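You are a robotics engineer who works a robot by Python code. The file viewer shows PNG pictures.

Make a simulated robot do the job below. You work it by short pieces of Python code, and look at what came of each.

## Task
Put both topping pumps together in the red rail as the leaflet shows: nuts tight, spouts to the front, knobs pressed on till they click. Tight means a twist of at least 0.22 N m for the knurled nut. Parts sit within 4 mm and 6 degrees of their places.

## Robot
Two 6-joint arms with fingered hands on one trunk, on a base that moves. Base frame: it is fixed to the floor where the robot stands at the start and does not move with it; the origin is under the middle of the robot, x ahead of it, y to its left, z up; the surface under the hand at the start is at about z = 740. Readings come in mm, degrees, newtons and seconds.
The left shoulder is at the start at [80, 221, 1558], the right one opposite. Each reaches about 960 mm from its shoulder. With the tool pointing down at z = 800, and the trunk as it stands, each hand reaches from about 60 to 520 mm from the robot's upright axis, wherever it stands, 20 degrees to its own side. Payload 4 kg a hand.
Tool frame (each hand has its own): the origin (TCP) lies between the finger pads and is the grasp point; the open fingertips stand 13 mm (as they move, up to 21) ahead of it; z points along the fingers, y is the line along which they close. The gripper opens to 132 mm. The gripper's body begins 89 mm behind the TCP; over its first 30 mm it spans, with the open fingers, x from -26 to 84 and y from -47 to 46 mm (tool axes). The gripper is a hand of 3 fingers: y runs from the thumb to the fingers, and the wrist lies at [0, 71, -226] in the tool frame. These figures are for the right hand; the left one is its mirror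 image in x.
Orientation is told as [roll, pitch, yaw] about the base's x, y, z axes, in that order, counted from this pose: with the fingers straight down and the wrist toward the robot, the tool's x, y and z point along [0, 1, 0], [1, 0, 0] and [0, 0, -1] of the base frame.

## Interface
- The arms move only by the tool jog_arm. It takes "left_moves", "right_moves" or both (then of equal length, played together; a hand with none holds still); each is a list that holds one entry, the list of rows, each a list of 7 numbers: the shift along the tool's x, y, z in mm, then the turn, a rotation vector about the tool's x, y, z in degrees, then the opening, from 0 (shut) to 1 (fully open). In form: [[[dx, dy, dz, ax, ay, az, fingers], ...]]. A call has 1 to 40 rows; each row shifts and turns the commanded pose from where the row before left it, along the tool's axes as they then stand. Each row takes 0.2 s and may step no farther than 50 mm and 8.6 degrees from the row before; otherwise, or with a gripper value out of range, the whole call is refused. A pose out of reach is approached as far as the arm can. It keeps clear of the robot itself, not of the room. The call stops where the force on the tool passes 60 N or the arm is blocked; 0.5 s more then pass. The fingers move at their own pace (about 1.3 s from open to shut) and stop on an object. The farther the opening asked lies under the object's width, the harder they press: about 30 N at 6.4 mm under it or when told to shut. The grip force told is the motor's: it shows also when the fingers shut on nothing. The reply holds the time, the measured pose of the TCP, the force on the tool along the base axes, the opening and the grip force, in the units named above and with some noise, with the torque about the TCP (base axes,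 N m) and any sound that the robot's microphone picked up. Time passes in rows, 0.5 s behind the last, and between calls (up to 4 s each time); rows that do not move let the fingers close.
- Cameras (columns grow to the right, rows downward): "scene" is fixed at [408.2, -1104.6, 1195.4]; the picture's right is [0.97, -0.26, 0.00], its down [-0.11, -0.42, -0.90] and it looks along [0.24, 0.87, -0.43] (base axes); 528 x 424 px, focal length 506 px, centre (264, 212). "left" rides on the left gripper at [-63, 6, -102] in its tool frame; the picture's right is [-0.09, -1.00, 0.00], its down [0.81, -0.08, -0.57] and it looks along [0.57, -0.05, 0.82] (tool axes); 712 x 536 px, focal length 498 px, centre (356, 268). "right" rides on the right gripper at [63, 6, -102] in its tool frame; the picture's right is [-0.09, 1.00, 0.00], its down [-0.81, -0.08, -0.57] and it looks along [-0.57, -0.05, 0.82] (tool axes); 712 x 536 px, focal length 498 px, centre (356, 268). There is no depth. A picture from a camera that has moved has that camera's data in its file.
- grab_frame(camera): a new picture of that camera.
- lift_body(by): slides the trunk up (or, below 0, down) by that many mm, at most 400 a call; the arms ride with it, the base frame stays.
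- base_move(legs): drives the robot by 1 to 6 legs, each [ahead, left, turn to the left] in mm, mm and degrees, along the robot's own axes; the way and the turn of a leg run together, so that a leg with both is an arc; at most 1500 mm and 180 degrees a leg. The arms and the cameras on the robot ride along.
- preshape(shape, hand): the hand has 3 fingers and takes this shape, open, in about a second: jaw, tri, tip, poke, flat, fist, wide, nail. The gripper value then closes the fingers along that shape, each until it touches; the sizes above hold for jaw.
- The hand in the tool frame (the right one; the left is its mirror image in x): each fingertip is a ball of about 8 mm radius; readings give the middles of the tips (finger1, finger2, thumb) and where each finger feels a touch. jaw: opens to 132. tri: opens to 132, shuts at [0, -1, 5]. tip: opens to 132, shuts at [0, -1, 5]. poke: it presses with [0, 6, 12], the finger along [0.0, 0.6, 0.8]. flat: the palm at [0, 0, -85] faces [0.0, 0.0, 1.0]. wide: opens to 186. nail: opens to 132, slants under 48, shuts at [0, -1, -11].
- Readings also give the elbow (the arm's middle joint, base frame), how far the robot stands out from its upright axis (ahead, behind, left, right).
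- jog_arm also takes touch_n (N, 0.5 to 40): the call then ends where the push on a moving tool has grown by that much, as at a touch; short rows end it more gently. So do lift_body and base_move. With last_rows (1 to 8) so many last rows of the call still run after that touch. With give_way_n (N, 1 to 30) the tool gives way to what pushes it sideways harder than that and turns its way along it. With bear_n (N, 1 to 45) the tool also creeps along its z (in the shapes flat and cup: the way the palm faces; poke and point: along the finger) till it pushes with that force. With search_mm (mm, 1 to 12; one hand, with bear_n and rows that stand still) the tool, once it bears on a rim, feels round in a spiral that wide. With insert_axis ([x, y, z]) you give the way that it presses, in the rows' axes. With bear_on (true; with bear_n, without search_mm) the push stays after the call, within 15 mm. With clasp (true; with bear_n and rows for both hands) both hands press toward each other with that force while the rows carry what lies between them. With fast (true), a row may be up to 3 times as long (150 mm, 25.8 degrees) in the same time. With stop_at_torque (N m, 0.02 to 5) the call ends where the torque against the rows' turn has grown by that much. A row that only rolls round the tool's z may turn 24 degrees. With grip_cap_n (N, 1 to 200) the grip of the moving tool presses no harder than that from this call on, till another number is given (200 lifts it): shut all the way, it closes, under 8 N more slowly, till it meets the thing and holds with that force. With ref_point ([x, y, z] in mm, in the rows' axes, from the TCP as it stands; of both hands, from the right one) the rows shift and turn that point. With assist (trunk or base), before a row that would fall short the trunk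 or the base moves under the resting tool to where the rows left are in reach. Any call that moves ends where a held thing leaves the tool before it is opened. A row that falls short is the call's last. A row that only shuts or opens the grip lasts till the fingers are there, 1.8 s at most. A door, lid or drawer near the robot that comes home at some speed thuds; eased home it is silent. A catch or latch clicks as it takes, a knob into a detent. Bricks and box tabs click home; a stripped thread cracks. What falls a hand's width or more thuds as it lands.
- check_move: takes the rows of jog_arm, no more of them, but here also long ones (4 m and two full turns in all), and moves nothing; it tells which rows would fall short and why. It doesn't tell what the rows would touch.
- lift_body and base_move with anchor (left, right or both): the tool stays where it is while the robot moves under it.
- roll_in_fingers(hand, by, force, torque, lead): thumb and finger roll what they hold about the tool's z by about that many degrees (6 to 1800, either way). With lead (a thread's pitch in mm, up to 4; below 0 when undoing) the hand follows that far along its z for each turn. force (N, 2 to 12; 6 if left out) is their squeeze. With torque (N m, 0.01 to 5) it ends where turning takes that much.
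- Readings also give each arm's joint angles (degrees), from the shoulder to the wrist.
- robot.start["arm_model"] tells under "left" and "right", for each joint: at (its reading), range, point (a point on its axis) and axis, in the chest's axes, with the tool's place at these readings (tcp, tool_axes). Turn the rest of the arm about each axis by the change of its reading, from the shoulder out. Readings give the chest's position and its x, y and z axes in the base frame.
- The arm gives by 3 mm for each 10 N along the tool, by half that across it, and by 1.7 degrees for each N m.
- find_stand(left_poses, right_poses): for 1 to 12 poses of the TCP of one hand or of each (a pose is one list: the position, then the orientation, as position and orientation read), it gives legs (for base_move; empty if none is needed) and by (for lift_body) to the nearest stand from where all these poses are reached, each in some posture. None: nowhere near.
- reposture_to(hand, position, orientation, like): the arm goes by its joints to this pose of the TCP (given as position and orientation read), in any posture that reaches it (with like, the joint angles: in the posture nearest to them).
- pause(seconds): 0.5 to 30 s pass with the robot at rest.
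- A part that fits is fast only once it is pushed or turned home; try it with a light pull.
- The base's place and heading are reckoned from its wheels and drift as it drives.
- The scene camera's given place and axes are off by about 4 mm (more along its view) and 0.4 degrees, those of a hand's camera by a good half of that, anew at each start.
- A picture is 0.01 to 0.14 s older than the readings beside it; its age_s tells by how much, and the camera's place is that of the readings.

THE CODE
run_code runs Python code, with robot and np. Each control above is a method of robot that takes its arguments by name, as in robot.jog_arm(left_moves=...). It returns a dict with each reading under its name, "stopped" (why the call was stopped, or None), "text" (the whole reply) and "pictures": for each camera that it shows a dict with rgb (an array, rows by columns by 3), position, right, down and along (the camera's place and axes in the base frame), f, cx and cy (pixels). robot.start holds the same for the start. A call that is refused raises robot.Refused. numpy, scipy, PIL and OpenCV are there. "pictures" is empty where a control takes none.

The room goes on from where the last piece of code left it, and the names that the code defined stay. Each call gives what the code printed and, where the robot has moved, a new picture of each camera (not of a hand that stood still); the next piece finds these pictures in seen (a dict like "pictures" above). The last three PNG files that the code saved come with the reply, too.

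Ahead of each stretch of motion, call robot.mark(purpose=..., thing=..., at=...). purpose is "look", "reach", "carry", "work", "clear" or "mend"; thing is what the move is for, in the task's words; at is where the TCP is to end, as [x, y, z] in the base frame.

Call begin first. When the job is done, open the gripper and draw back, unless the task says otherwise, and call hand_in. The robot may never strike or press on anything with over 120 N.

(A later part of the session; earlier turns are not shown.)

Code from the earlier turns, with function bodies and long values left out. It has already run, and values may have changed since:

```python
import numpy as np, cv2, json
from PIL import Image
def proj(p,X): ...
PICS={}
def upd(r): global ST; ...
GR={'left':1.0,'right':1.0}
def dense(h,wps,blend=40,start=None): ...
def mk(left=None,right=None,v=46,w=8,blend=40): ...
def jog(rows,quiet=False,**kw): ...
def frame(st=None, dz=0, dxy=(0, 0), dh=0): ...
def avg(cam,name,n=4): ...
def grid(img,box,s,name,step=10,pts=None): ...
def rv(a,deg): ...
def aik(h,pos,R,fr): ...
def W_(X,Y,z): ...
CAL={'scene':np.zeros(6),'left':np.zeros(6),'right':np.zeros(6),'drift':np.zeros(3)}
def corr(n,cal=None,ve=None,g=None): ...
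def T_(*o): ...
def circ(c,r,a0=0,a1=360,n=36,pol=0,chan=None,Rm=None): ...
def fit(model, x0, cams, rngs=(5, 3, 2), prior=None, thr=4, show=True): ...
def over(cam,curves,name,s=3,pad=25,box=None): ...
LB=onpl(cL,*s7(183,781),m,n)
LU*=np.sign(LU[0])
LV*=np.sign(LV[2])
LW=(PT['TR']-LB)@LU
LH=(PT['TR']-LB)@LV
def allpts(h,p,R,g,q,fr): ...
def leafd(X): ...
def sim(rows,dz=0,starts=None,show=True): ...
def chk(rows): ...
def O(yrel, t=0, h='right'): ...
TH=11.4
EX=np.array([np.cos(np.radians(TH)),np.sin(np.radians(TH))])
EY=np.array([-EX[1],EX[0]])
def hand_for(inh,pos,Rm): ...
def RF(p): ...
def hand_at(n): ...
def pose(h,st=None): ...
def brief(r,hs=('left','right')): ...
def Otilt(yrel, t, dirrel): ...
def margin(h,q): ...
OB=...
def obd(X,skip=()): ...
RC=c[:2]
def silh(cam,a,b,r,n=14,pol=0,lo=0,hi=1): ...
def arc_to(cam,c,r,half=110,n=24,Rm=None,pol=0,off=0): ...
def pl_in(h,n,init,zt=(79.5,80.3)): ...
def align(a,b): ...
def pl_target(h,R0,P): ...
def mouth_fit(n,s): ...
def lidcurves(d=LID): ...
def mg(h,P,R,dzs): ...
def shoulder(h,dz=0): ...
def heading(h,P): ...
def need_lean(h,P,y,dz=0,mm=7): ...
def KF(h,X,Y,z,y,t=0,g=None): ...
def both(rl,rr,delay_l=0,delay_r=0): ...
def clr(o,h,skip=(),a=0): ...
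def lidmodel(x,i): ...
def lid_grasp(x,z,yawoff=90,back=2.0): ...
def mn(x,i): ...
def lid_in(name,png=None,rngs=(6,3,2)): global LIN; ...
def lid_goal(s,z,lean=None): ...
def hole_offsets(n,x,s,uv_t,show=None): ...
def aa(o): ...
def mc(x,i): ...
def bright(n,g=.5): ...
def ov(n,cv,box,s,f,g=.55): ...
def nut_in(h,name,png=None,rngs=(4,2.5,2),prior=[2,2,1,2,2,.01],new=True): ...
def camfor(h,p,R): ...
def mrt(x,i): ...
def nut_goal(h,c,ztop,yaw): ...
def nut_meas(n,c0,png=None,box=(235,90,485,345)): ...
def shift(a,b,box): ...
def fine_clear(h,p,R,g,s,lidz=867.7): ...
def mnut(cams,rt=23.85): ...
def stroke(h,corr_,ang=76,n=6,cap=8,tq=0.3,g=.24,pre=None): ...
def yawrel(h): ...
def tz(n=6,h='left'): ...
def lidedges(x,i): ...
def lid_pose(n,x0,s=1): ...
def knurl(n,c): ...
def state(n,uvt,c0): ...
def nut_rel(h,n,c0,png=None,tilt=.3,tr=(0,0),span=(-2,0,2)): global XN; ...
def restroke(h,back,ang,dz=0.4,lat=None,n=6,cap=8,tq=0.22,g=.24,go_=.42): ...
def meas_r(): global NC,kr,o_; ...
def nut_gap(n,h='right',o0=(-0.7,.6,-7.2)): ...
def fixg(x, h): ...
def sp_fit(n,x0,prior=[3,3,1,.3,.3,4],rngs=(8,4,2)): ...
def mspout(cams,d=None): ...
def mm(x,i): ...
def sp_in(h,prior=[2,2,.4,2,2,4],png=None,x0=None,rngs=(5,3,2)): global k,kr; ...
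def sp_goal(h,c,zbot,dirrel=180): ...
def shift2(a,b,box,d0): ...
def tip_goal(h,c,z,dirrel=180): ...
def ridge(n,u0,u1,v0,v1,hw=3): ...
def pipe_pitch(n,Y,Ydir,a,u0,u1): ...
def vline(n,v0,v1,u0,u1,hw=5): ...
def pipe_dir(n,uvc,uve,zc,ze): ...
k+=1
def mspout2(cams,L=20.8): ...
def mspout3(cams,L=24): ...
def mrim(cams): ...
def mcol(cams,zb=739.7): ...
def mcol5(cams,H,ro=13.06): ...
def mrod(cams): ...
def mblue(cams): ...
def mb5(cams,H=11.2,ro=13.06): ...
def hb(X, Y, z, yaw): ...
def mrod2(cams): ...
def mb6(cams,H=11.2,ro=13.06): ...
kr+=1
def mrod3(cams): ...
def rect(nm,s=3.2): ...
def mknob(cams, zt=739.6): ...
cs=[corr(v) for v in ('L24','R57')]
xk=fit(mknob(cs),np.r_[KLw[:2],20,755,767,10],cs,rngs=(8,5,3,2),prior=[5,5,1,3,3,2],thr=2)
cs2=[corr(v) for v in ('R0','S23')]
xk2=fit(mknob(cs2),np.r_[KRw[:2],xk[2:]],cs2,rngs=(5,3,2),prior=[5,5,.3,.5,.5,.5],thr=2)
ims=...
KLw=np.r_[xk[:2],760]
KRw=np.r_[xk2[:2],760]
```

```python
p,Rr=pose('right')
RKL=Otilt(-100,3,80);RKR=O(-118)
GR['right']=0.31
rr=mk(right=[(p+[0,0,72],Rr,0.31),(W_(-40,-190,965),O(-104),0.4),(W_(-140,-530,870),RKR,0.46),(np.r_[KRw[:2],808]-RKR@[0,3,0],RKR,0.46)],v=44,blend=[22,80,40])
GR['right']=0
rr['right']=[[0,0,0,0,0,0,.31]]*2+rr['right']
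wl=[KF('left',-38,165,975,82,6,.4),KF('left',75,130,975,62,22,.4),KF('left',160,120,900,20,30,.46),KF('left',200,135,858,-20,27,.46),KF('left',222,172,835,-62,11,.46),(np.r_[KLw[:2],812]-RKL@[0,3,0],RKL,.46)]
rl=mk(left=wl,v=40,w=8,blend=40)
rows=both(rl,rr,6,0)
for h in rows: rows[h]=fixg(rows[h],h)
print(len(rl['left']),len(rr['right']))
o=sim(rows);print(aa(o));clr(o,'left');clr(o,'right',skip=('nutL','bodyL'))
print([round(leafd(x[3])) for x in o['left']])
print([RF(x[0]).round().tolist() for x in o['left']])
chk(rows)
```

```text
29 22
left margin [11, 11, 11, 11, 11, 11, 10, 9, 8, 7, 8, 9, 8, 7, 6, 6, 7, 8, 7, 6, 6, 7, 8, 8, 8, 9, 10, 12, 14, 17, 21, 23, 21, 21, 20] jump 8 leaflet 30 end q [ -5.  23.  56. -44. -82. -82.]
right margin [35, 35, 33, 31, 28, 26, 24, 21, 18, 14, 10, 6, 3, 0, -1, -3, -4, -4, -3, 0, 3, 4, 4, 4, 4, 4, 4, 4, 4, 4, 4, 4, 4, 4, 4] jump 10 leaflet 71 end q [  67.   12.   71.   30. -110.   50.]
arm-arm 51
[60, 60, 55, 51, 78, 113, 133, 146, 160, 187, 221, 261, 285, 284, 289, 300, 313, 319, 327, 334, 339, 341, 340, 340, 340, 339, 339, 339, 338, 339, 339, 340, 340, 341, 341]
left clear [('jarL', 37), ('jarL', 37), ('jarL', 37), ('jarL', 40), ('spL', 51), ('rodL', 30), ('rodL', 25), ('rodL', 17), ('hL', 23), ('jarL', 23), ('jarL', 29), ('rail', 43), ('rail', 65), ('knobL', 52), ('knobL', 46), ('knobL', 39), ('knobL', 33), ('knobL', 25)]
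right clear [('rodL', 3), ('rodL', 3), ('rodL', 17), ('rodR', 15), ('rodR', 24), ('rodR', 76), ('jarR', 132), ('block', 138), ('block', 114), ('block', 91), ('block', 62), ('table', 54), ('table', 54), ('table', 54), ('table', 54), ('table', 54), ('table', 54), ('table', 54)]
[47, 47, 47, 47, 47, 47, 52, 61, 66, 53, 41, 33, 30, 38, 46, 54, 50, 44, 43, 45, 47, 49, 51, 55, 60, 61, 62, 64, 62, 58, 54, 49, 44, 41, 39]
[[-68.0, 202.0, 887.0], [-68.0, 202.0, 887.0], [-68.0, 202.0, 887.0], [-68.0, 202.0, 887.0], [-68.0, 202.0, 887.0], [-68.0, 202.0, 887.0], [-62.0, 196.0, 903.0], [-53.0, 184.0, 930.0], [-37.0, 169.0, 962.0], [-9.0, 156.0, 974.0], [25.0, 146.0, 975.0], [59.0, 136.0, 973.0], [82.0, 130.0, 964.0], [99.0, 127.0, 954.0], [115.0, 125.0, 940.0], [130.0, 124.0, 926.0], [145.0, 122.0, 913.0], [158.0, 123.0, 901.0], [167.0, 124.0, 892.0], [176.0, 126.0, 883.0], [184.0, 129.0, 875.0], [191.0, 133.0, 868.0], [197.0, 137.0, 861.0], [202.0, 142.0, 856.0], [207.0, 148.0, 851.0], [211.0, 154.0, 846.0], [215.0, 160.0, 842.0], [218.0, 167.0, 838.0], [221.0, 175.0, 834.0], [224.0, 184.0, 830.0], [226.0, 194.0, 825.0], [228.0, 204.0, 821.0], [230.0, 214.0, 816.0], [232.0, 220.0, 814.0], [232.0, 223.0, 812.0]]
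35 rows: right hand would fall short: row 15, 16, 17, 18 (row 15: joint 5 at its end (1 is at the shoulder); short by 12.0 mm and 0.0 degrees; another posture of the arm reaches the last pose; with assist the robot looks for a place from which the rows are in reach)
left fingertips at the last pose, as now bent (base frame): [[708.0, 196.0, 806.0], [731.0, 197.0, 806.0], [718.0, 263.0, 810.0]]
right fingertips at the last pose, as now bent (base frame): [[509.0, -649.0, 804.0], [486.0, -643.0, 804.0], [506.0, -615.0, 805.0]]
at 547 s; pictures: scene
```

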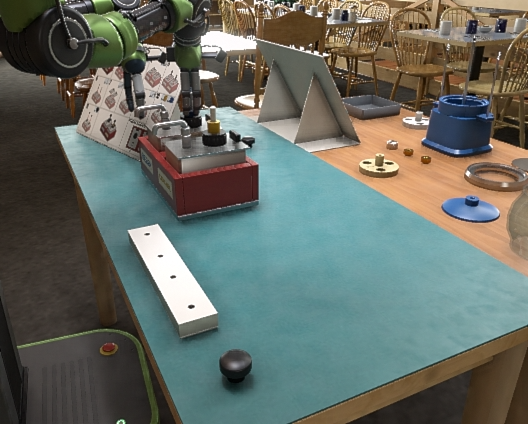

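```python
RKR=O(-132)
GR['right']=0.31
rr=mk(right=[(p+[0,0,76],Rr,0.31),(W_(-30,-190,968),O(-112),0.4),(W_(-135,-520,860),RKR,0.46),(np.r_[KRw[:2],808]-RKR@[0,3,0],RKR,0.46)],v=44,blend=[22,80,40])
GR['right']=0
rr['right']=[[0,0,0,0,0,0,.31]]*2+rr['right']
wl=[KF('left',-38,168,980,82,7,.4),KF('left',78,133,984,63,24,.4),KF('left',163,122,905,20,32,.46),KF('left',202,137,860,-20,28,.46),KF('left',222,172,835,-62,11,.46),(np.r_[KLw[:2],812]-RKL@[0,3,0],RKL,.46)]
rl=mk(left=wl,v=40,w=8.3,blend=40)
rows=both(rl,rr,6,0)
for h in rows: rows[h]=fixg(rows[h],h)
print(len(rl['left']),len(rr['right']))
o=sim(rows);print(aa(o));print([obd(x[3]) for x in o['left'][6:20]]);print([obd(x[3]) for x in o['right'][3:12]])
print([round(leafd(x[3])) for x in o['left']])
chk(rows)
```

```text
28 22
left margin [11, 11, 11, 11, 11, 11, 10, 9, 7, 7, 8, 10, 9, 8, 7, 8, 8, 8, 7, 7, 7, 8, 9, 8, 9, 10, 11, 13, 16, 20, 23, 22, 21, 20] jump 8 leaflet 29 end q [ -5.  23.  56. -44. -82. -82.]
right margin [35, 35, 33, 31, 28, 27, 25, 22, 20, 18, 15, 13, 10, 8, 6, 5, 4, 4, 5, 7, 9, 10, 10, 10, 10, 10, 10, 10, 10, 10, 10, 10, 10, 10] jump 9 leaflet 71 end q [  68.   10.   74.   35. -104.   61.]
arm-arm 51
[60, 60, 55, 51, 76, 114, 137, 151, 166, 191, 222, 261, 284, 281, 283, 291, 305, 315, 322, 330, 335, 337, 337, 336, 336, 336, 335, 335, 335, 336, 336, 337, 337, 338]
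[('jarL', 41), ('spL', 45), ('spL', 55), ('rodL', 50), ('rodL', 36), ('rodL', 32), ('rodL', 33), ('rodL', 26), ('rodL', 23), ('rodL', 32), ('hL', 25), ('hL', 23), ('jarL', 26), ('jarL', 28)]
[('rodL', 6), ('rodL', 21), ('rodL', 30), ('rodR', 18), ('rodR', 19), ('rodR', 18), ('rodR', 44), ('rodR', 70), ('rodR', 104)]
[47, 47, 47, 47, 47, 47, 52, 61, 68, 55, 40, 32, 29, 37, 46, 54, 48, 42, 42, 43, 45, 48, 51, 56, 60, 61, 63, 63, 59, 55, 50, 44, 41, 39]
34 rows: every row is in reach
left fingertips at the last pose, as now bent (base frame): [[708.0, 196.0, 806.0], [732.0, 197.0, 806.0], [718.0, 263.0, 810.0]]
right fingertips at the last pose, as now bent (base frame): [[505.0, -650.0, 804.0], [484.0, -639.0, 804.0], [511.0, -617.0, 805.0]]
at 547 s; pictures: scene
```

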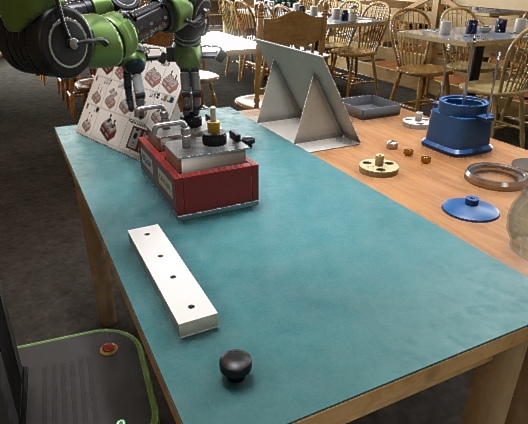

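```python
robot.mark(purpose='clear',thing='blue collar',at=[float(v) for v in p+[0,0,70]])
r=jog({'right':rows['right'][:5]},quiet=True);print(r['stopped'],r['right_force'],r['right_grip_width'])
if not r['stopped']:
    robot.mark(purpose='reach',thing='knobs',at=[float(v) for v in np.r_[KRw[:2],767]])
    r=jog({h:x[5:] for h,x in rows.items()})
    print(r['trunk travel left (down, up)'])
```

```text
None [-0.3, 0.2, -0.1] 41.2
t 556.1 stopped: None
  left [716.1 227.4 812.4] rail [229.6 224.  812.4] [  0.2   3.  -88.4] F [-0.1, 0.9, -0.1] T [0.0, -0.01, 0.0] w 57.7 gf 0.0 q [-4, 22, 58, -44, -82, -83]
  right [ 501.2 -633.1  809.7] rail [-151.2 -577.   809.7] [  -0.2    0.  -120.5] F [0.5, 1.2, -0.4] T [0.01, -0.01, 0.0] w 59.6 gf 0.0 q [68, 10, 75, 35, -105, 62]
[-723.0, 117.0]
at 556 s; pictures: scene, right, left
```

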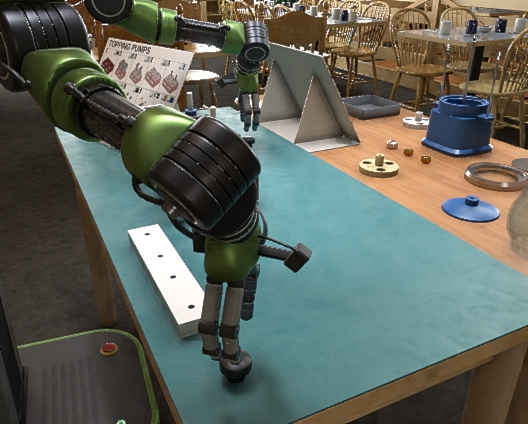

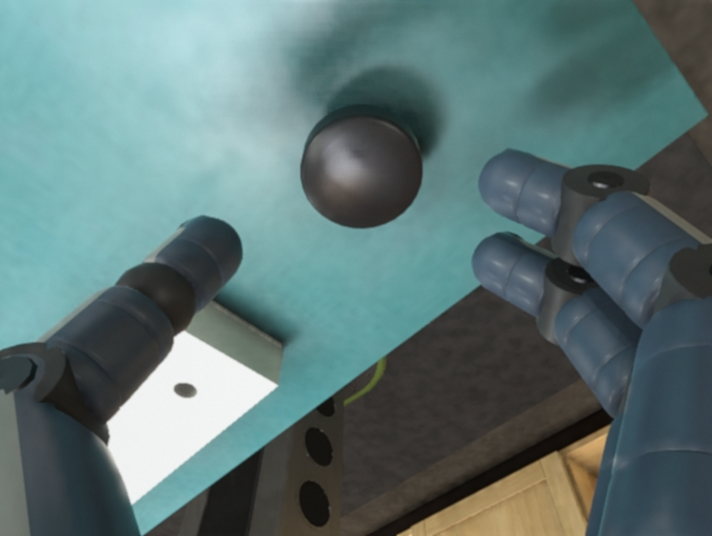

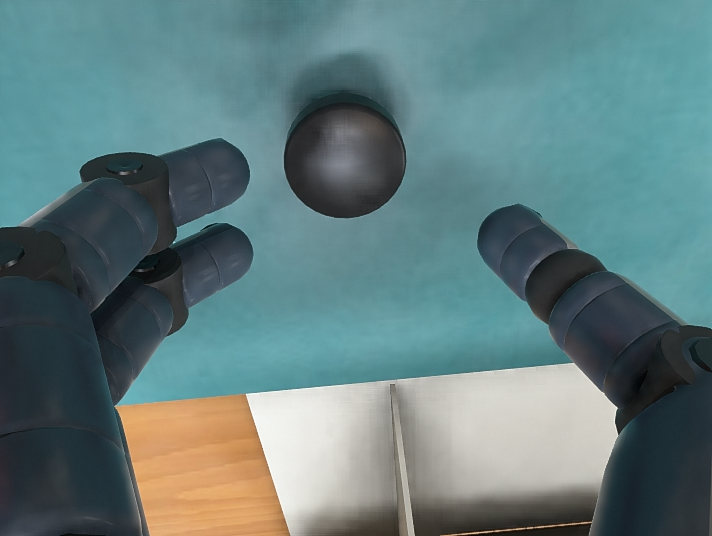

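```python
nl=f'L{k}';k+=1;nr=f'R{kr}';kr+=1;avg('left',nl,4);avg('right',nr,4);avg('scene','S24',3)
def mk2(cams):
    def m(x,i):
        c=cams[i];p=lambda z:np.r_[x[:2],z]
        return [arc_to(c,p(x[3]),x[2],50,16),arc_to(c,p(x[4]),x[2],55,16),arc_to(c,p(x[4]),x[2],95,30,off=180)]
    return m
KN={};ims=[]
for h,nm,P in (('left',nl,KLw),('right',nr,KRw)):
    c=corr(nm);xx=fit(mk2([c]),np.r_[P[:2],19.3,753,766],[c],rngs=(7,4,2),prior=[5,5,.5,1,1],thr=2);KN[h]=xx;print(h,RF(np.r_[xx[:2],0]))
    ims.append(cv2.resize(over(dict(c,rgb=bright(nm,.6)),mk2([c])(xx,0),None,4,12),(560,560)))
Image.fromarray(np.hstack(ims)).save('a.png')
c=corr('S24');pl,Rl=pose('left');q=aik('left',pl,Rl,frame());B=allpts('left',pl,Rl,.46,q,frame())
grid(bright('S24',.8),(90,0,300,150),5,'b.png',20,np.r_[proj(c,B[:,:3]),proj(c,np.array([LB+LU*LW+LV*LH,LB+LU*LW,LB+LV*LH]))]);
P=np.r_[KN['left'][:2],767]-RKL@[0,3,0];q=aik('left',P,RKL,frame());B=allpts('left',P,RKL,.4,q,frame())
print(margin('left',q),leafd(B),[ (RF(b[:3]).round().tolist(),b[3],round(leafd(b[None]))) for b in B if leafd(b[None])<50])
```

```text
fit [717.88 224.13  19.84 755.1  764.72] n 63 med 0.16
left [230.7 220.5   0. ]
fit [ 498.78 -633.63   19.16  753.01  765.93] n 62 med 0.19
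right [-153.6 -577.     0. ]
6.599756764101528 24.912353905526032 [([46.0, 172.0, 1082.0], np.float64(58.0), 47), ([89.0, 165.0, 1059.0], np.float64(58.0), 25), ([132.0, 157.0, 1035.0], np.float64(58.0), 28)]
at 556 s; pictures: a.png, b.png
```

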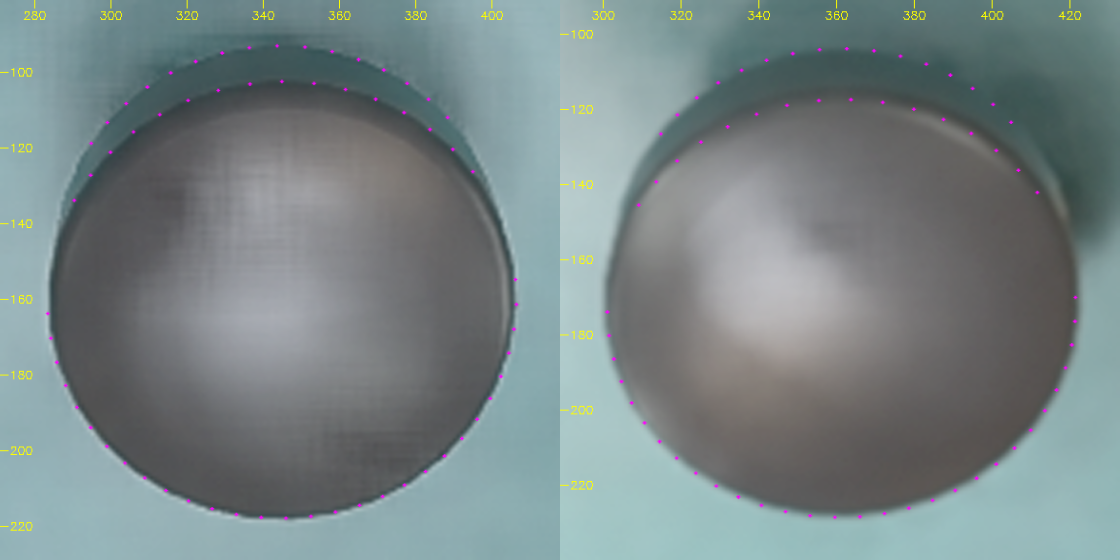

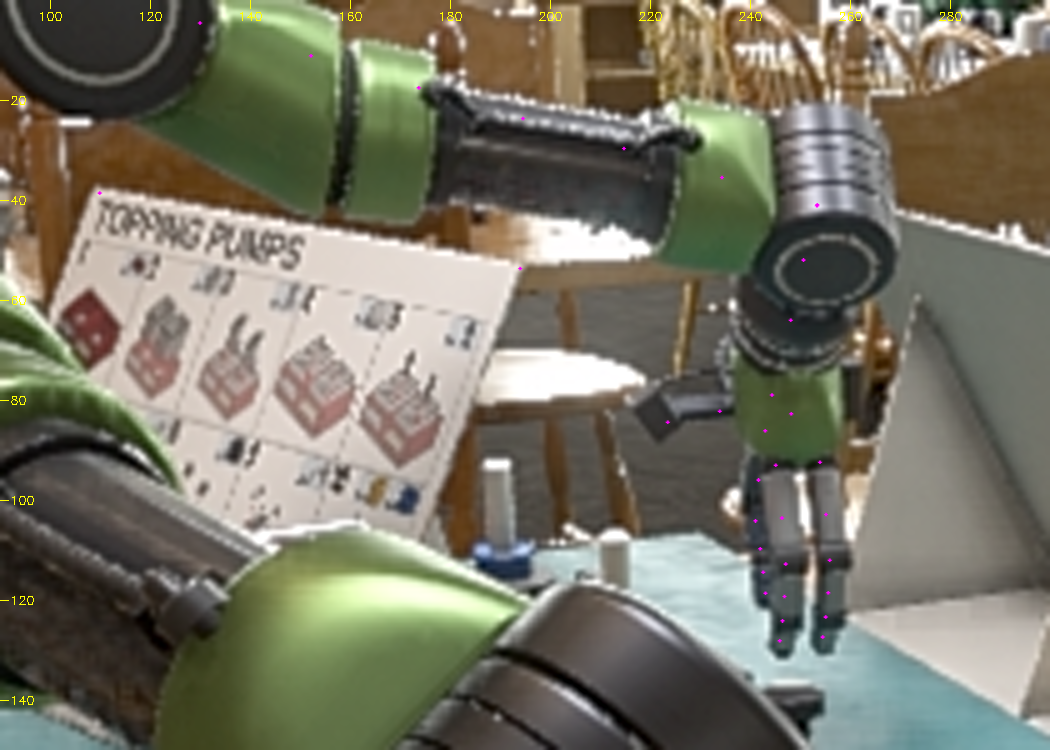

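```python
RKL=O(-100)
PL=np.r_[KN['left'][:2],764.5]-RKL@[0,1.8,0];PR=np.r_[KN['right'][:2],764.5]-RKR@[0,1.8,0]
rows=mk(left=[(PL,RKL,0.42)],right=[(PR,RKR,0.42)],v=14)
for h in rows: rows[h]=fixg(rows[h],h)
if chk(rows):
    r=jog(rows,touch_n=5)
    if not r['stopped']:
        r=jog({h:[[0,0,0,0,0,0,0.]]*3 for h in ('left','right')},grip_cap_n=20)
        print(r['left_fingertips'],r['right_fingertips'])
```

```text
5 rows: every row is in reach
left fingertips at the last pose, as now bent (base frame): [[709.0, 190.0, 759.0], [733.0, 191.0, 759.0], [720.0, 265.0, 760.0]]
right fingertips at the last pose, as now bent (base frame): [[491.0, -671.0, 759.0], [470.0, -658.0, 759.0], [519.0, -599.0, 760.0]]
t 559.3 stopped: None
  left [720.  227.  764.6] rail [233.3 222.9 764.6] [ -0.5   0.3 -88.7] F [-1.0, 0.7, -0.7] T [0.01, -0.03, 0.0] w 57.7 gf 0.1 q [-3, 28, 41, -43, -73, -77]
  right [ 499.3 -633.9  764.2] rail [-153.2 -577.4  764.2] [  -0.2    0.  -120.6] F [-0.9, 0.1, 0.4] T [0.02, 0.02, -0.03] w 57.3 gf 0.0 q [68, 12, 64, 34, -98, 56]
t 561.3 stopped: None
  left [719.9 227.  764.6] rail [233.3 222.9 764.6] [ -0.5   0.3 -88.7] F [0.0, -1.1, 0.7] T [0.02, -0.05, -0.01] w 32.7 gf 20.1 q [-3, 28, 41, -43, -73, -77]
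  right [ 499.2 -633.8  764.2] rail [-153.3 -577.3  764.2] [  -0.2    0.  -120.6] F [-0.2, -0.3, -0.1] T [0.0, 0.01, 0.01] w 33.5 gf 20.3 q [68, 12, 64, 34, -98, 56]
  > left_touch: [[-9.0, 19.4, 4.7], [8.8, 19.8, 5.5], [-0.2, -17.5, 3.6]]
  > right_touch: [[8.7, 19.0, 5.0], [-10.1, 18.7, 4.7], [0.2, -18.6, 3.1]]
[[-12.2, 25.3, 5.0], [12.2, 24.3, 4.6], [-0.6, -22.8, 3.1]] [[12.9, 23.9, 4.7], [-11.9, 22.5, 4.5], [-0.7, -24.1, 3.0]]
at 561 s; pictures: scene, right, left
```

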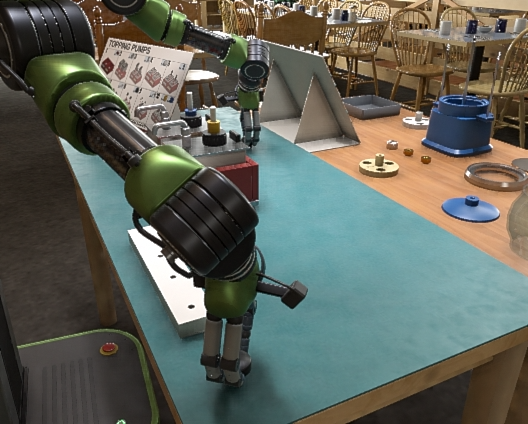

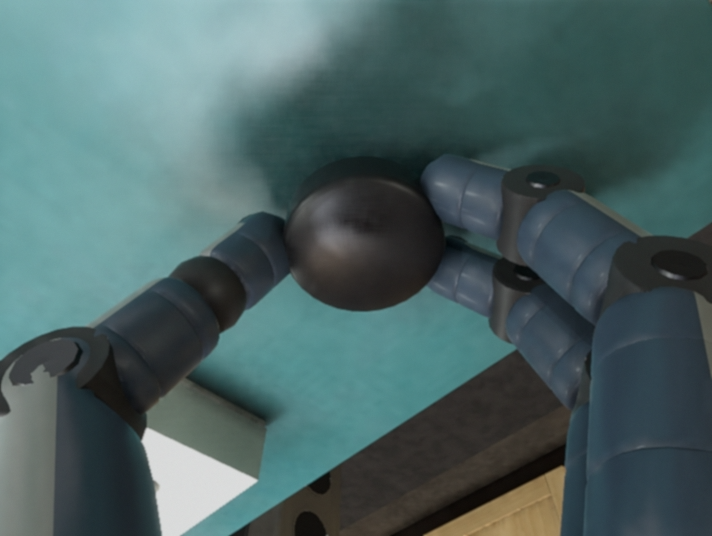

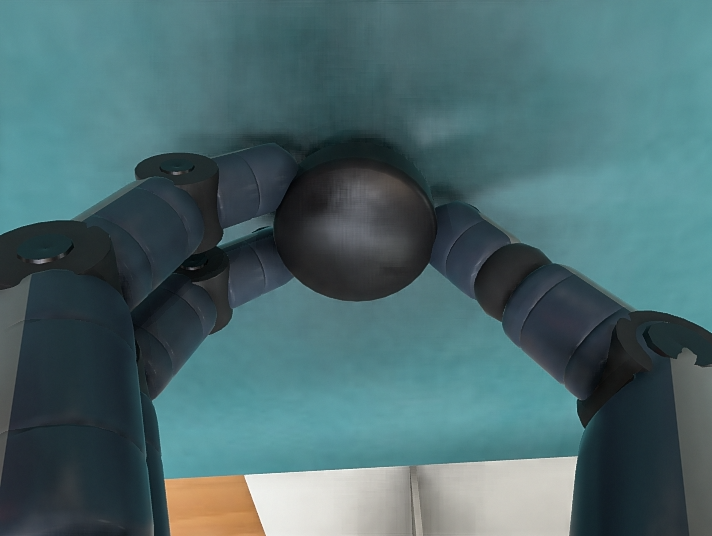

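```python
nl=f'L{k}';k+=1;nr=f'R{kr}';kr+=1;avg('left',nl,6);avg('right',nr,6)
def mk3(cams):
    def m(x,i):
        c=cams[i];p=lambda z:np.r_[x[:2],z]
        return [arc_to(c,p(x[3]),x[2],28,12),arc_to(c,p(x[4]),x[2],40,16),arc_to(c,p(x[4]),x[2],55,30,off=180),arc_to(c,p(x[4]),x[2],8,4,off=90),arc_to(c,p(x[4]),x[2],8,4,off=-90)]
    return m
KIN={};KREF={};ims=[]
for h,nm in (('left',nl),('right',nr)):
    c=corr(nm);t,R=hand_at(nm);x0=np.r_[(t+R@[0,1.8,0])[:2],KN[h][2:]]
    xx=fit(mk3([c]),x0,[c],rngs=(7,4,2),prior=[5,5,.2,.5,.5],thr=1.5)
    KIN[h]=(R.T@(np.r_[xx[:2],739.6]-t),R.T);KREF[h]=(nm,xx);print(h,RF(np.r_[xx[:2],0]),KIN[h][0])
    ims.append(ov(nm,mk3([c])(xx,0),(255,125,465,325),3.4,None,.5))
Image.fromarray(np.hstack(ims)).save('a.png')
```

```text
fit [720.19 224.81  18.87 747.49 765.25] n 60 med 0.37
left [233.1 220.7   0. ] [ 0.5  2.3 24.9]
fit [ 498.14 -635.26   19.27  753.43  765.64] n 68 med 0.24
right [-154.6 -578.5    0. ] [-0.   1.8 24.6]
at 561 s; pictures: a.png
```

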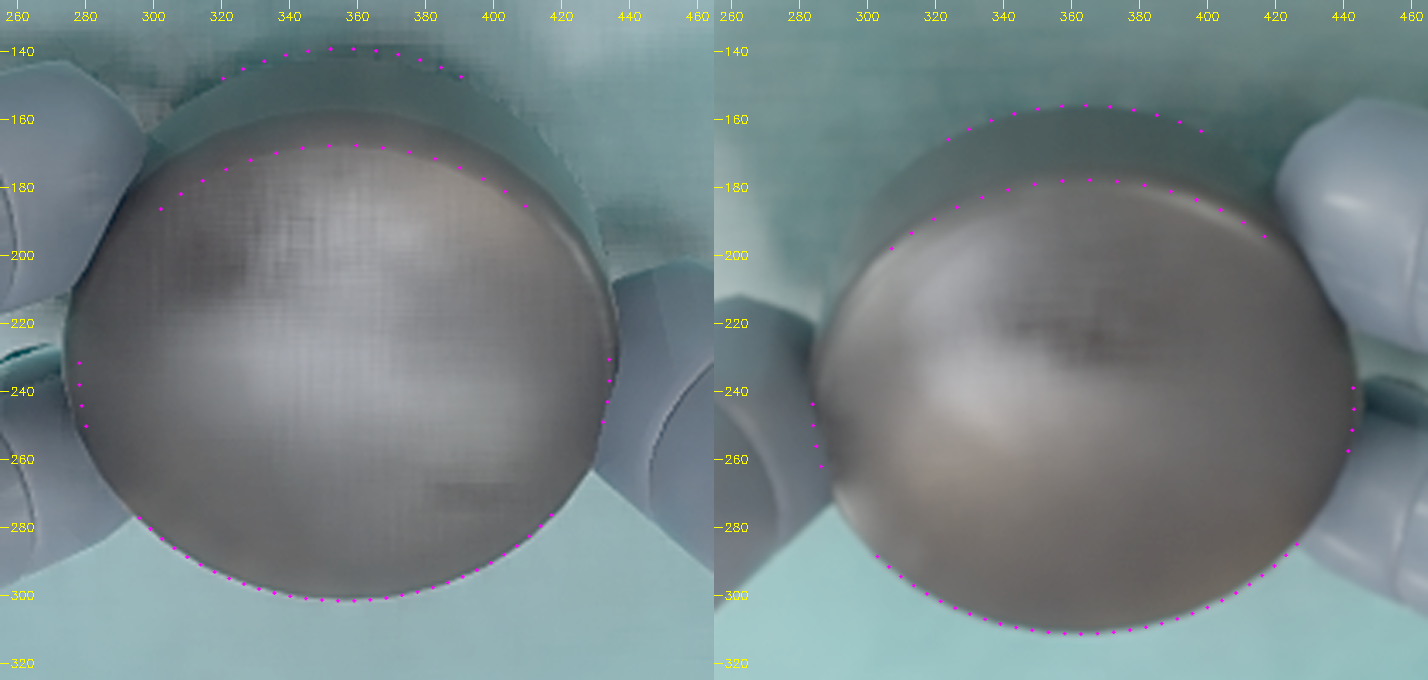

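```python
def mk4(cams):
    def m(x,i):
        c=cams[i];p=lambda z:np.r_[x[:2],z]
        return [arc_to(c,p(x[3]),x[2],30,14,pol=1),arc_to(c,p(x[4]),x[2],55,30,off=180,pol=1),arc_to(c,p(x[4]),x[2],9,5,off=92),arc_to(c,p(x[4]),x[2],9,5,off=-92)]
    return m
ims=[]
for h,nm in (('left',nl),('right',nr)):
    c=corr(nm);t,R=hand_at(nm);x0=np.r_[(t+R@[0,1.8,0])[:2],19.75,754,764.7]
    xx=fit(mk4([c]),x0,[c],rngs=(6,3,2),prior=[5,5,.1,.5,.1],thr=1.0)
    KIN[h]=(R.T@(np.r_[xx[:2],739.6]-t),R.T);KREF[h]=(nm,xx);print(h,RF(np.r_[xx[:2],0]),KIN[h][0])
    ims.append(ov(nm,mk4([c])(xx,0),(255,125,465,325),3.4,None,.5))
Image.fromarray(np.hstack(ims)).save('a.png')
```

```text
fit [719.54 224.67  19.79 750.75 764.73] n 50 med 0.26
left [232.4 220.7   0. ] [-0.2  2.5 25. ]
fit [ 497.91 -635.11   19.76  753.98  764.7 ] n 55 med 0.21
right [-154.8 -578.3    0. ] [-0.3  1.8 24.6]
at 561 s; pictures: a.png
```

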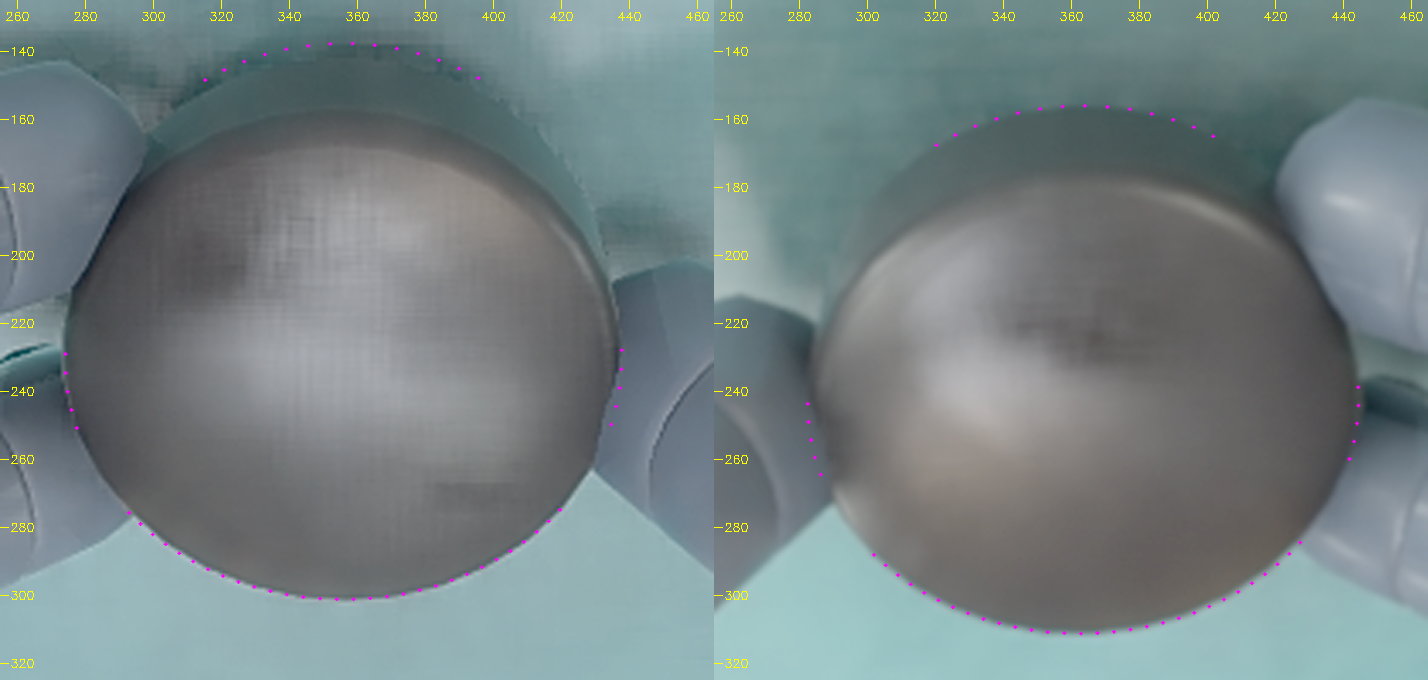

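```python
KIN['left']=(np.array([-0.1,2.4,25.]),KIN['left'][1]);KIN['right']=(np.array([-0.2,1.8,24.6]),KIN['right'][1])
OB.pop('knobL',None)
def kg(h,X,Y,z,yaw):
    Rk=rv([0,0,1],yaw-YK[h]);return hand_for(KIN[h],W_(X,Y,z),Rk)
YK={h:yawrel(h) for h in ('left','right')};print(YK)
pl,Rl=pose('left');pr,Rr=pose('right')
def plan(pl,pr):
    wl=[kg('left',170,150,905,-118),kg('left',75,95,972,-142),kg('left',22.3,74,968,-155)]
    wr=[kg('right',-110,-460,870,-126),kg('right',-10,-170,970,-110),kg('right',21.5,-72.7,968,-102)]
    return wl,wr
wl,wr=plan(pl,pr)
Ds={h:dense(h,w_,[50,40],start=(p_+[0,0,85],R_)) for h,w_,p_,R_ in (('left',wl,pl,Rl),('right',wr,pr,Rr))}
for h in Ds:
    s,X,sl,G=Ds[h];out=[]
    for i in range(0,len(s),12):
        R_=sl(s[i]).as_matrix();q=aik(h,X[i],R_,frame(dz=85));B=allpts(h,X[i],R_,.26,q,frame(dz=85))
        kb=np.r_[X[i]+R_@[0,2,12],20][None]
        out.append((int(margin(h,q)),round(leafd(B)),obd(np.r_[B,kb])[1]))
    print(h,out)
for z in (968,944,915,890):
    A=[allpts(h,*kg(h,22,Y,zz,yw),.26,aik(h,*kg(h,22,Y,zz,yw),frame(dz=85)),frame(dz=85)) for h,Y,zz,yw in (('left',74,968,-155),('right',-73,z,-102))]
    B=[allpts(h,*kg(h,22,Y,zz,yw),.26,aik(h,*kg(h,22,Y,zz,yw),frame(dz=85)),frame(dz=85)) for h,Y,zz,yw in (('left',74,z,-155),('right',-73,990,-102))]
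    print(z,[round((np.linalg.norm(a[:,None,:3]-b[None,:,:3],axis=2)-a[:,None,3]-b[None,:,3]).min()) for a,b in (A,B)])
c=camfor('left',*kg('left',22.3,74,968,-155));print(proj(c,W_(21.5,-72.7,945)),proj(c,W_(21.5,-72.7,912)))
c=camfor('right',*kg('right',21.5,-72.7,990,-102));print(proj(c,W_(22,74,945)),proj(c,W_(22,74,902)))
```

```text
{'left': np.float64(-100.11186685926232), 'right': np.float64(-131.98224928981006)}
left [(5, 70, 78), (16, 53, 94), (25, 39, 104), (33, 32, 97), (32, 33, 87), (30, 41, 80), (30, 53, 73), (29, 68, 66), (28, 79, 52), (28, 82, 41), (28, 90, 35), (29, 95, 28), (29, 100, 22), (30, 106, 18), (31, 112, 16), (32, 119, 15)]
right [(17, 623, 77), (15, 603, 86), (14, 587, 82), (13, 574, 82), (12, 564, 89), (12, 556, 99), (13, 549, 124), (15, 498, 150), (18, 443, 145), (22, 388, 99), (25, 333, 64), (26, 314, 50), (27, 294, 39), (28, 274, 24), (29, 254, 16), (29, 235, 15)]
968 [55, 48]
944 [55, 44]
915 [57, 36]
890 [61, 31]
[189.6 419.6] [206.8 367.4]
[ 13.3 239.5] [ 64.2 191.5]
at 561 s; pictures: none, as the robot has not moved
```

```python
robot.mark(purpose='carry',thing='knobs',at=[float(v) for v in W_(21.5,-72.7,965)])
r=upd(robot.lift_body(by=85));brief(r)
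if not r['stopped'] and r['left_grip_width']>28 and r['right_grip_width']>28:
    wl=[kg('left',170,135,905,-118),kg('left',80,92,985,-142),kg('left',22.3,74,985,-155)]
    wr=[kg('right',-110,-460,870,-126),kg('right',-5,-160,985,-110),kg('right',21.5,-72.7,985,-102)]
    rows=mk(left=wl,right=wr,v=34,blend=[50,40])
    o=sim(rows);print(aa(o))
    if chk(rows): r=jog(rows)
```

```text
t 563.1 stopped: None
  left [720.6 226.5 849.3] rail [233.9 222.3 849.3] [ -0.5   0.3 -88.7] F [0.6, -0.1, 0.0] T [-0.01, -0.01, 0.01] w 32.7 gf 20.3 q [-3, 27, 42, -42, -73, -77]
  right [ 499.6 -633.5  848.5] rail [-152.7 -577.1  848.5] [  -0.2   -0.  -120.5] F [-0.3, 0.3, -0.1] T [0.01, 0.0, 0.01] w 33.4 gf 19.4 q [68, 12, 64, 34, -98, 56]
  > left_touch: [[-9.3, 20.3, 5.1], [9.3, 20.5, 4.8], [-0.2, -16.9, 4.2]]
  > right_touch: [[8.7, 19.3, 3.6], [-10.1, 19.6, 5.8], [-0.3, -18.1, 4.4]]
left margin [9, 15, 22, 27, 32, 32, 30, 29, 28, 28, 27, 27, 26, 26, 26, 27, 28, 29, 29] jump 6 leaflet 38 end q [ -32.  -11.  117.  -36.  -86. -121.]
right margin [16, 14, 13, 12, 12, 12, 12, 13, 15, 16, 18, 19, 21, 22, 24, 25, 26, 26, 27] jump 7 leaflet 243 end q [-17.  -6. 113.  36. -88. 118.]
arm-arm 54
[338, 330, 322, 315, 309, 299, 288, 280, 278, 279, 279, 241, 205, 171, 138, 104, 76, 61, 54]
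19 rows: every row is in reach
left fingertips at the last pose, as now bent (base frame): [[516.0, 36.0, 1004.0], [531.0, 18.0, 1004.0], [561.0, 55.0, 1007.0]]
right fingertips at the last pose, as now bent (base frame): [[582.0, -126.0, 1003.0], [558.0, -125.0, 1003.0], [571.0, -78.0, 1005.0]]
t 568.2 stopped: None
  left [ 543.3   42.2 1010.9] rail [  23.6   76.7 1010.9] [  -0.1    0.3 -143.6] F [-0.2, 0.0, 0.0] T [-0.02, 0.01, 0.0] w 32.2 gf 20.1 q [-32, -12, 118, -36, -85, -121]
  right [ 568.7 -102.9 1007.8] rail [  19.9  -70.6 1007.8] [ -0.1   0.  -90.7] F [0.2, 0.3, -0.4] T [-0.02, 0.03, -0.01] w 33.2 gf 20.0 q [-18, -6, 113, 36, -87, 118]
  > left_touch: [[-9.2, 20.3, 4.6], [8.5, 19.5, 4.9], [0.4, -17.5, 4.2]]
  > right_touch: [[9.1, 19.0, 5.1], [-8.4, 18.2, 5.4], [-0.4, -17.8, 3.4]]
at 568 s; pictures: scene, right, left
```

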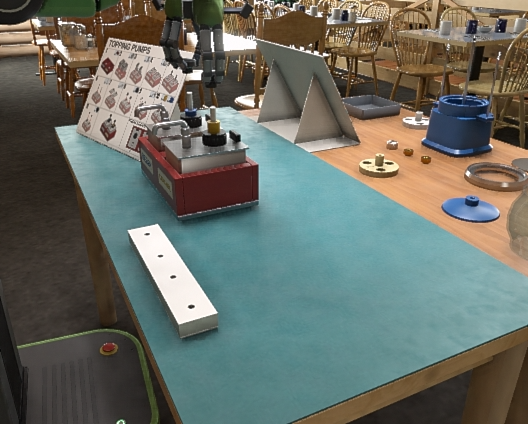

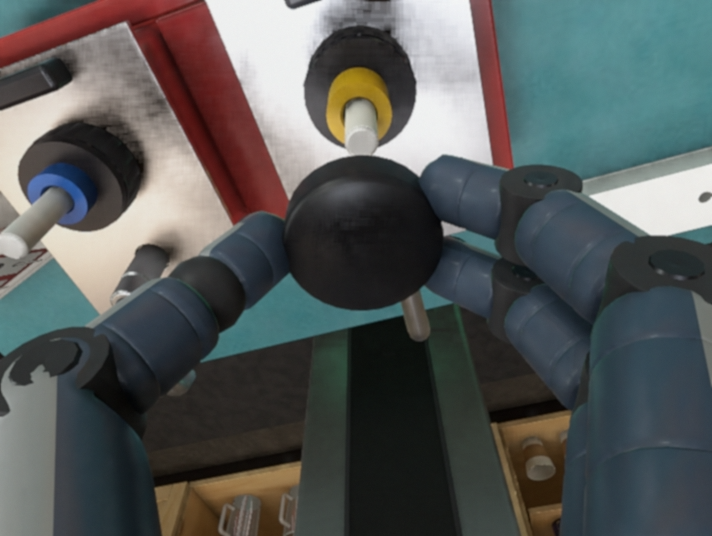

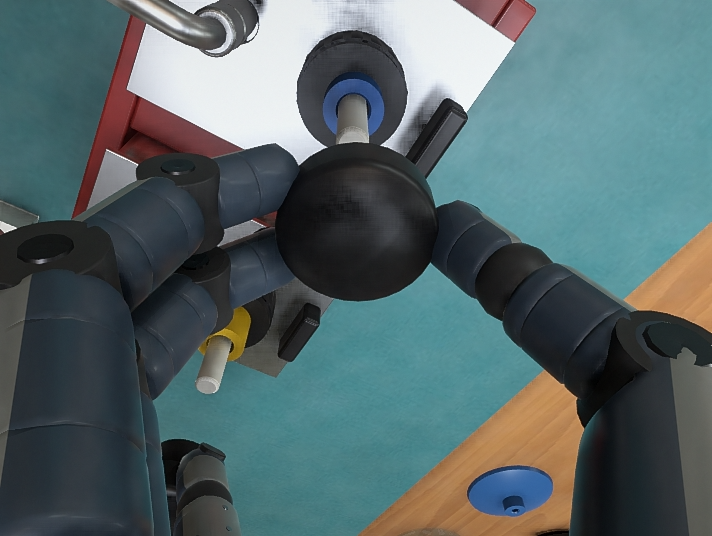

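```python
nl=f'L{k}';k+=1;nr=f'R{kr}';kr+=1;avg('left',nl,5);avg('right',nr,5)
def mrt(cams,zc):
    # x: rod top X,Y,z ; rod at collar X,Y
    def m(x,i):
        c=cams[i];q=np.array(x[:3]);p=np.r_[x[3:5],zc];ax=(q-p)/np.linalg.norm(q-p)
        return [arc_to(c,p,5.9,65,10),arc_to(c,p,13.06,30,8,off=100),arc_to(c,p,13.06,30,8,off=-100),arc_to(c,q-ax*1.3,5.9,50,10),arc_to(c,q,4.7,55,10,off=180)]+silh(c,p+ax*5,q-ax*3,5.9,n=10)
    return m
RT={};ims=[]
for h,nm,X,Y,zc in (('left',nl,22.3,74,902.6),('right',nr,21.5,-72.7,913)):
    c=corr(nm);t,R=hand_at(nm);q=W_(X,Y,944.7)
    xx=fit(mrt([c],zc),np.r_[q,q[:2]],[c],rngs=(6,3,2),prior=[3,3,.2,3,3],thr=2)
    RT[h]=xx;print(h,'top',RF(xx[:3]),'at collar',RF(np.r_[xx[3:5],zc]),'knob bottom',RF(t+R@KIN[h][0]))
    u,v=proj(c,xx[:3]);ims.append(ov(nm,mrt([c],zc)(xx,0),(u-45,v-85,u+45,v+25),6,None,.8))
    # knob outline against the reference
    n0,x0=KREF[h];t0,R0=hand_at(n0)
    cv=[((cc[0]-t0)@R0@R.T+t,)+tuple(cc[1:]) for cc in mk4([corr(n0)])(np.r_[x0[:3],754,x0[4]],0)]
    ims.append(ov(nm,cv,(265,125,455,325),3.3,None,.5))
ims=[cv2.resize(i_,(int(i_.shape[1]*660/i_.shape[0]),660)) for i_ in ims]
Image.fromarray(np.hstack(ims[:2])).save('a.png');Image.fromarray(np.hstack(ims[2:])).save('b.png')
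print(T_((nl,(208,385)),(nr,(361,140)))[0],)
```

```text
fit [541.88  38.66 944.73 541.35  39.19] n 56 med 0.28
left top [ 21.5  73.5 944.7] at collar [ 21.1  74.1 902.6] knob bottom [ 21.5  75.8 985.9]
fit [ 569.12 -105.14  944.7   569.49 -104.71] n 58 med 0.45
right top [ 19.8 -72.9 944.7] at collar [ 20.2 -72.5 913. ] knob bottom [ 18.9 -72.  983.2]
[ 552.7 -109.1  932.1]
at 568 s; pictures: a.png, b.png
```

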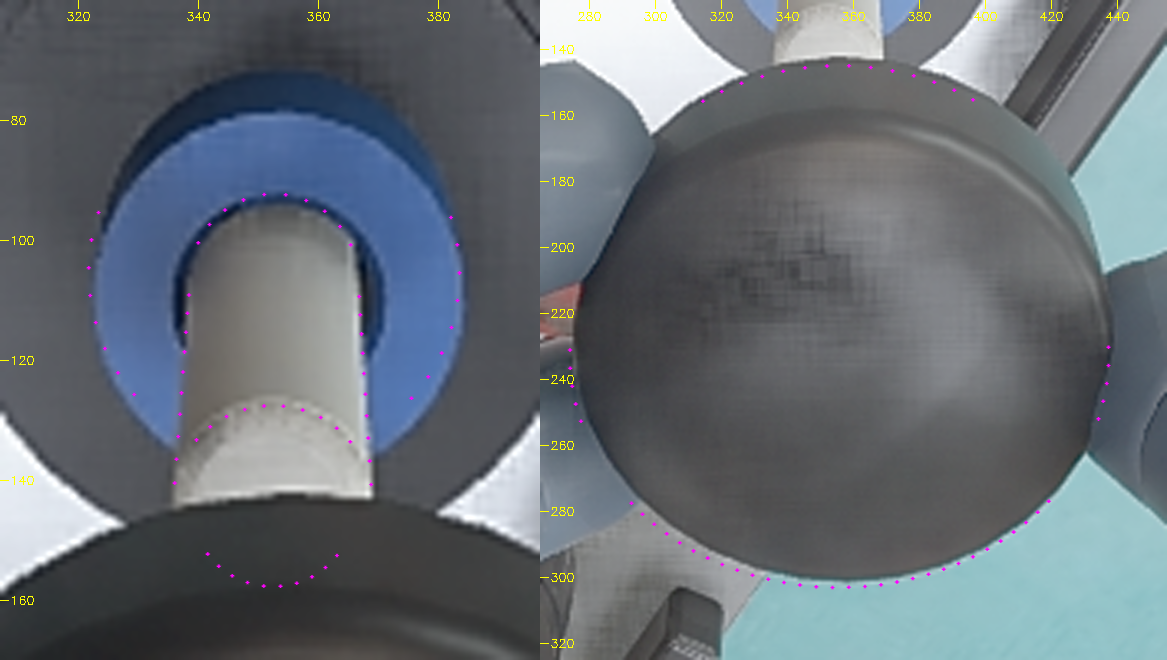

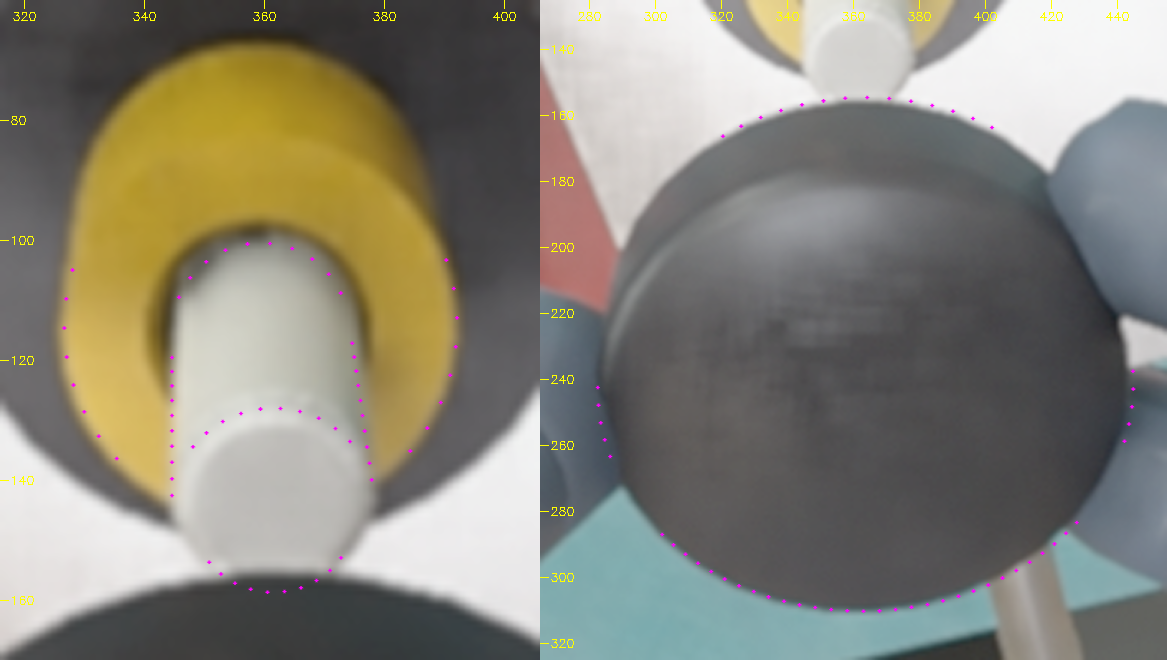

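```python
ims=[]
for nm,q,zc in ((nl,W_(20.6,-72.9,944.7),913),(nr,W_(21.3,74,944.7),902.6)):
    c=corr(nm);u,v=proj(c,q);print(nm,u,v)
    ims.append(ov(nm,[circ(q,4.7),circ(np.r_[q[:2],zc],13.06)]+silh(c,q,np.r_[q[:2],zc],5.9),(max(u-40,0),v-90,max(u-40,0)+110,v+30),6,None,.8))
ims=[cv2.resize(i_,(660,720)) for i_ in ims]
Image.fromarray(np.hstack(ims)).save('a.png')
```

```text
L68 265.34181120649396 406.11669672594286
R125 60.508861707118 304.4132422318536
at 568 s; pictures: a.png
```

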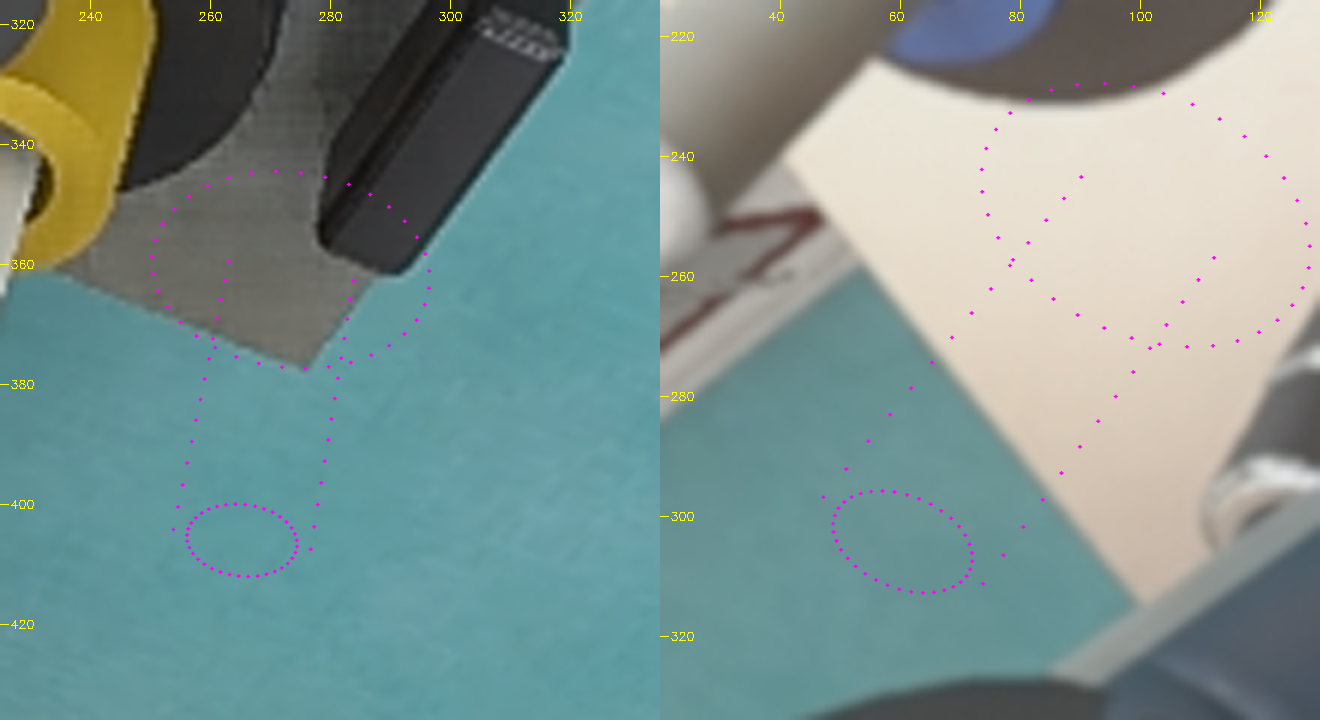

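```python
with np.printoptions(precision=3):
  for h,nm in (('left',nl),('right',nr)):
    c=corr(nm);c2=camfor(h,*pose(h))
    print(nm,c['position'],c['right'],c['along'],'|',c2['position'],c2['right'],c2['along'])
    print(PICS[nm]['position'],PICS[nm]['right'])
  print(RC,EX,EY,TH,W_(20.6,-72.9,944.7),W_(21.3,74,944.7))
  print(proj(camfor('left',*pose('left')),W_(20.6,-72.9,944.7)),proj(corr(nl),W_(20.6,-72.9,944.7)))
print(CAL)
```

```text
L68 [ 509.834   96.568 1114.626] [0.872 0.489 0.003] [ 0.282 -0.498 -0.82 ] | [ 500.701   88.919 1112.958] [0.747 0.665 0.005] [ 0.384 -0.425 -0.82 ]
[ 500.6   89.  1113.1] [0.747 0.664 0.006]
R125 [ 632.181 -123.135 1110.552] [-0.309 -0.951  0.003] [-0.55   0.176 -0.816] | [ 631.784 -109.654 1109.68 ] [-0.103 -0.995 -0.001] [-0.571  0.059 -0.818]
[ 632.2 -109.6 1109.6] [-0.103 -0.995 -0.001]
[535.307 -37.618] [0.98  0.198] [-0.198  0.98 ] 11.4 [ 569.91  -105.008  944.7  ] [541.56   39.132 944.7  ]
[198.48  389.708] [265.342 406.117]
{'scene': array([ 1. , -1.3,  0.8, -0.3, -0.1,  0. ]), 'left': array([-1.5,  0.4, -1.7, -0. , -0.2,  0. ]), 'right': array([-0.7, -2. , -2.5, -0.2,  0.2,  0. ]), 'drift': array([-0.5,  2.6,  0.1])}
at 568 s; pictures: none, as the robot has not moved
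```

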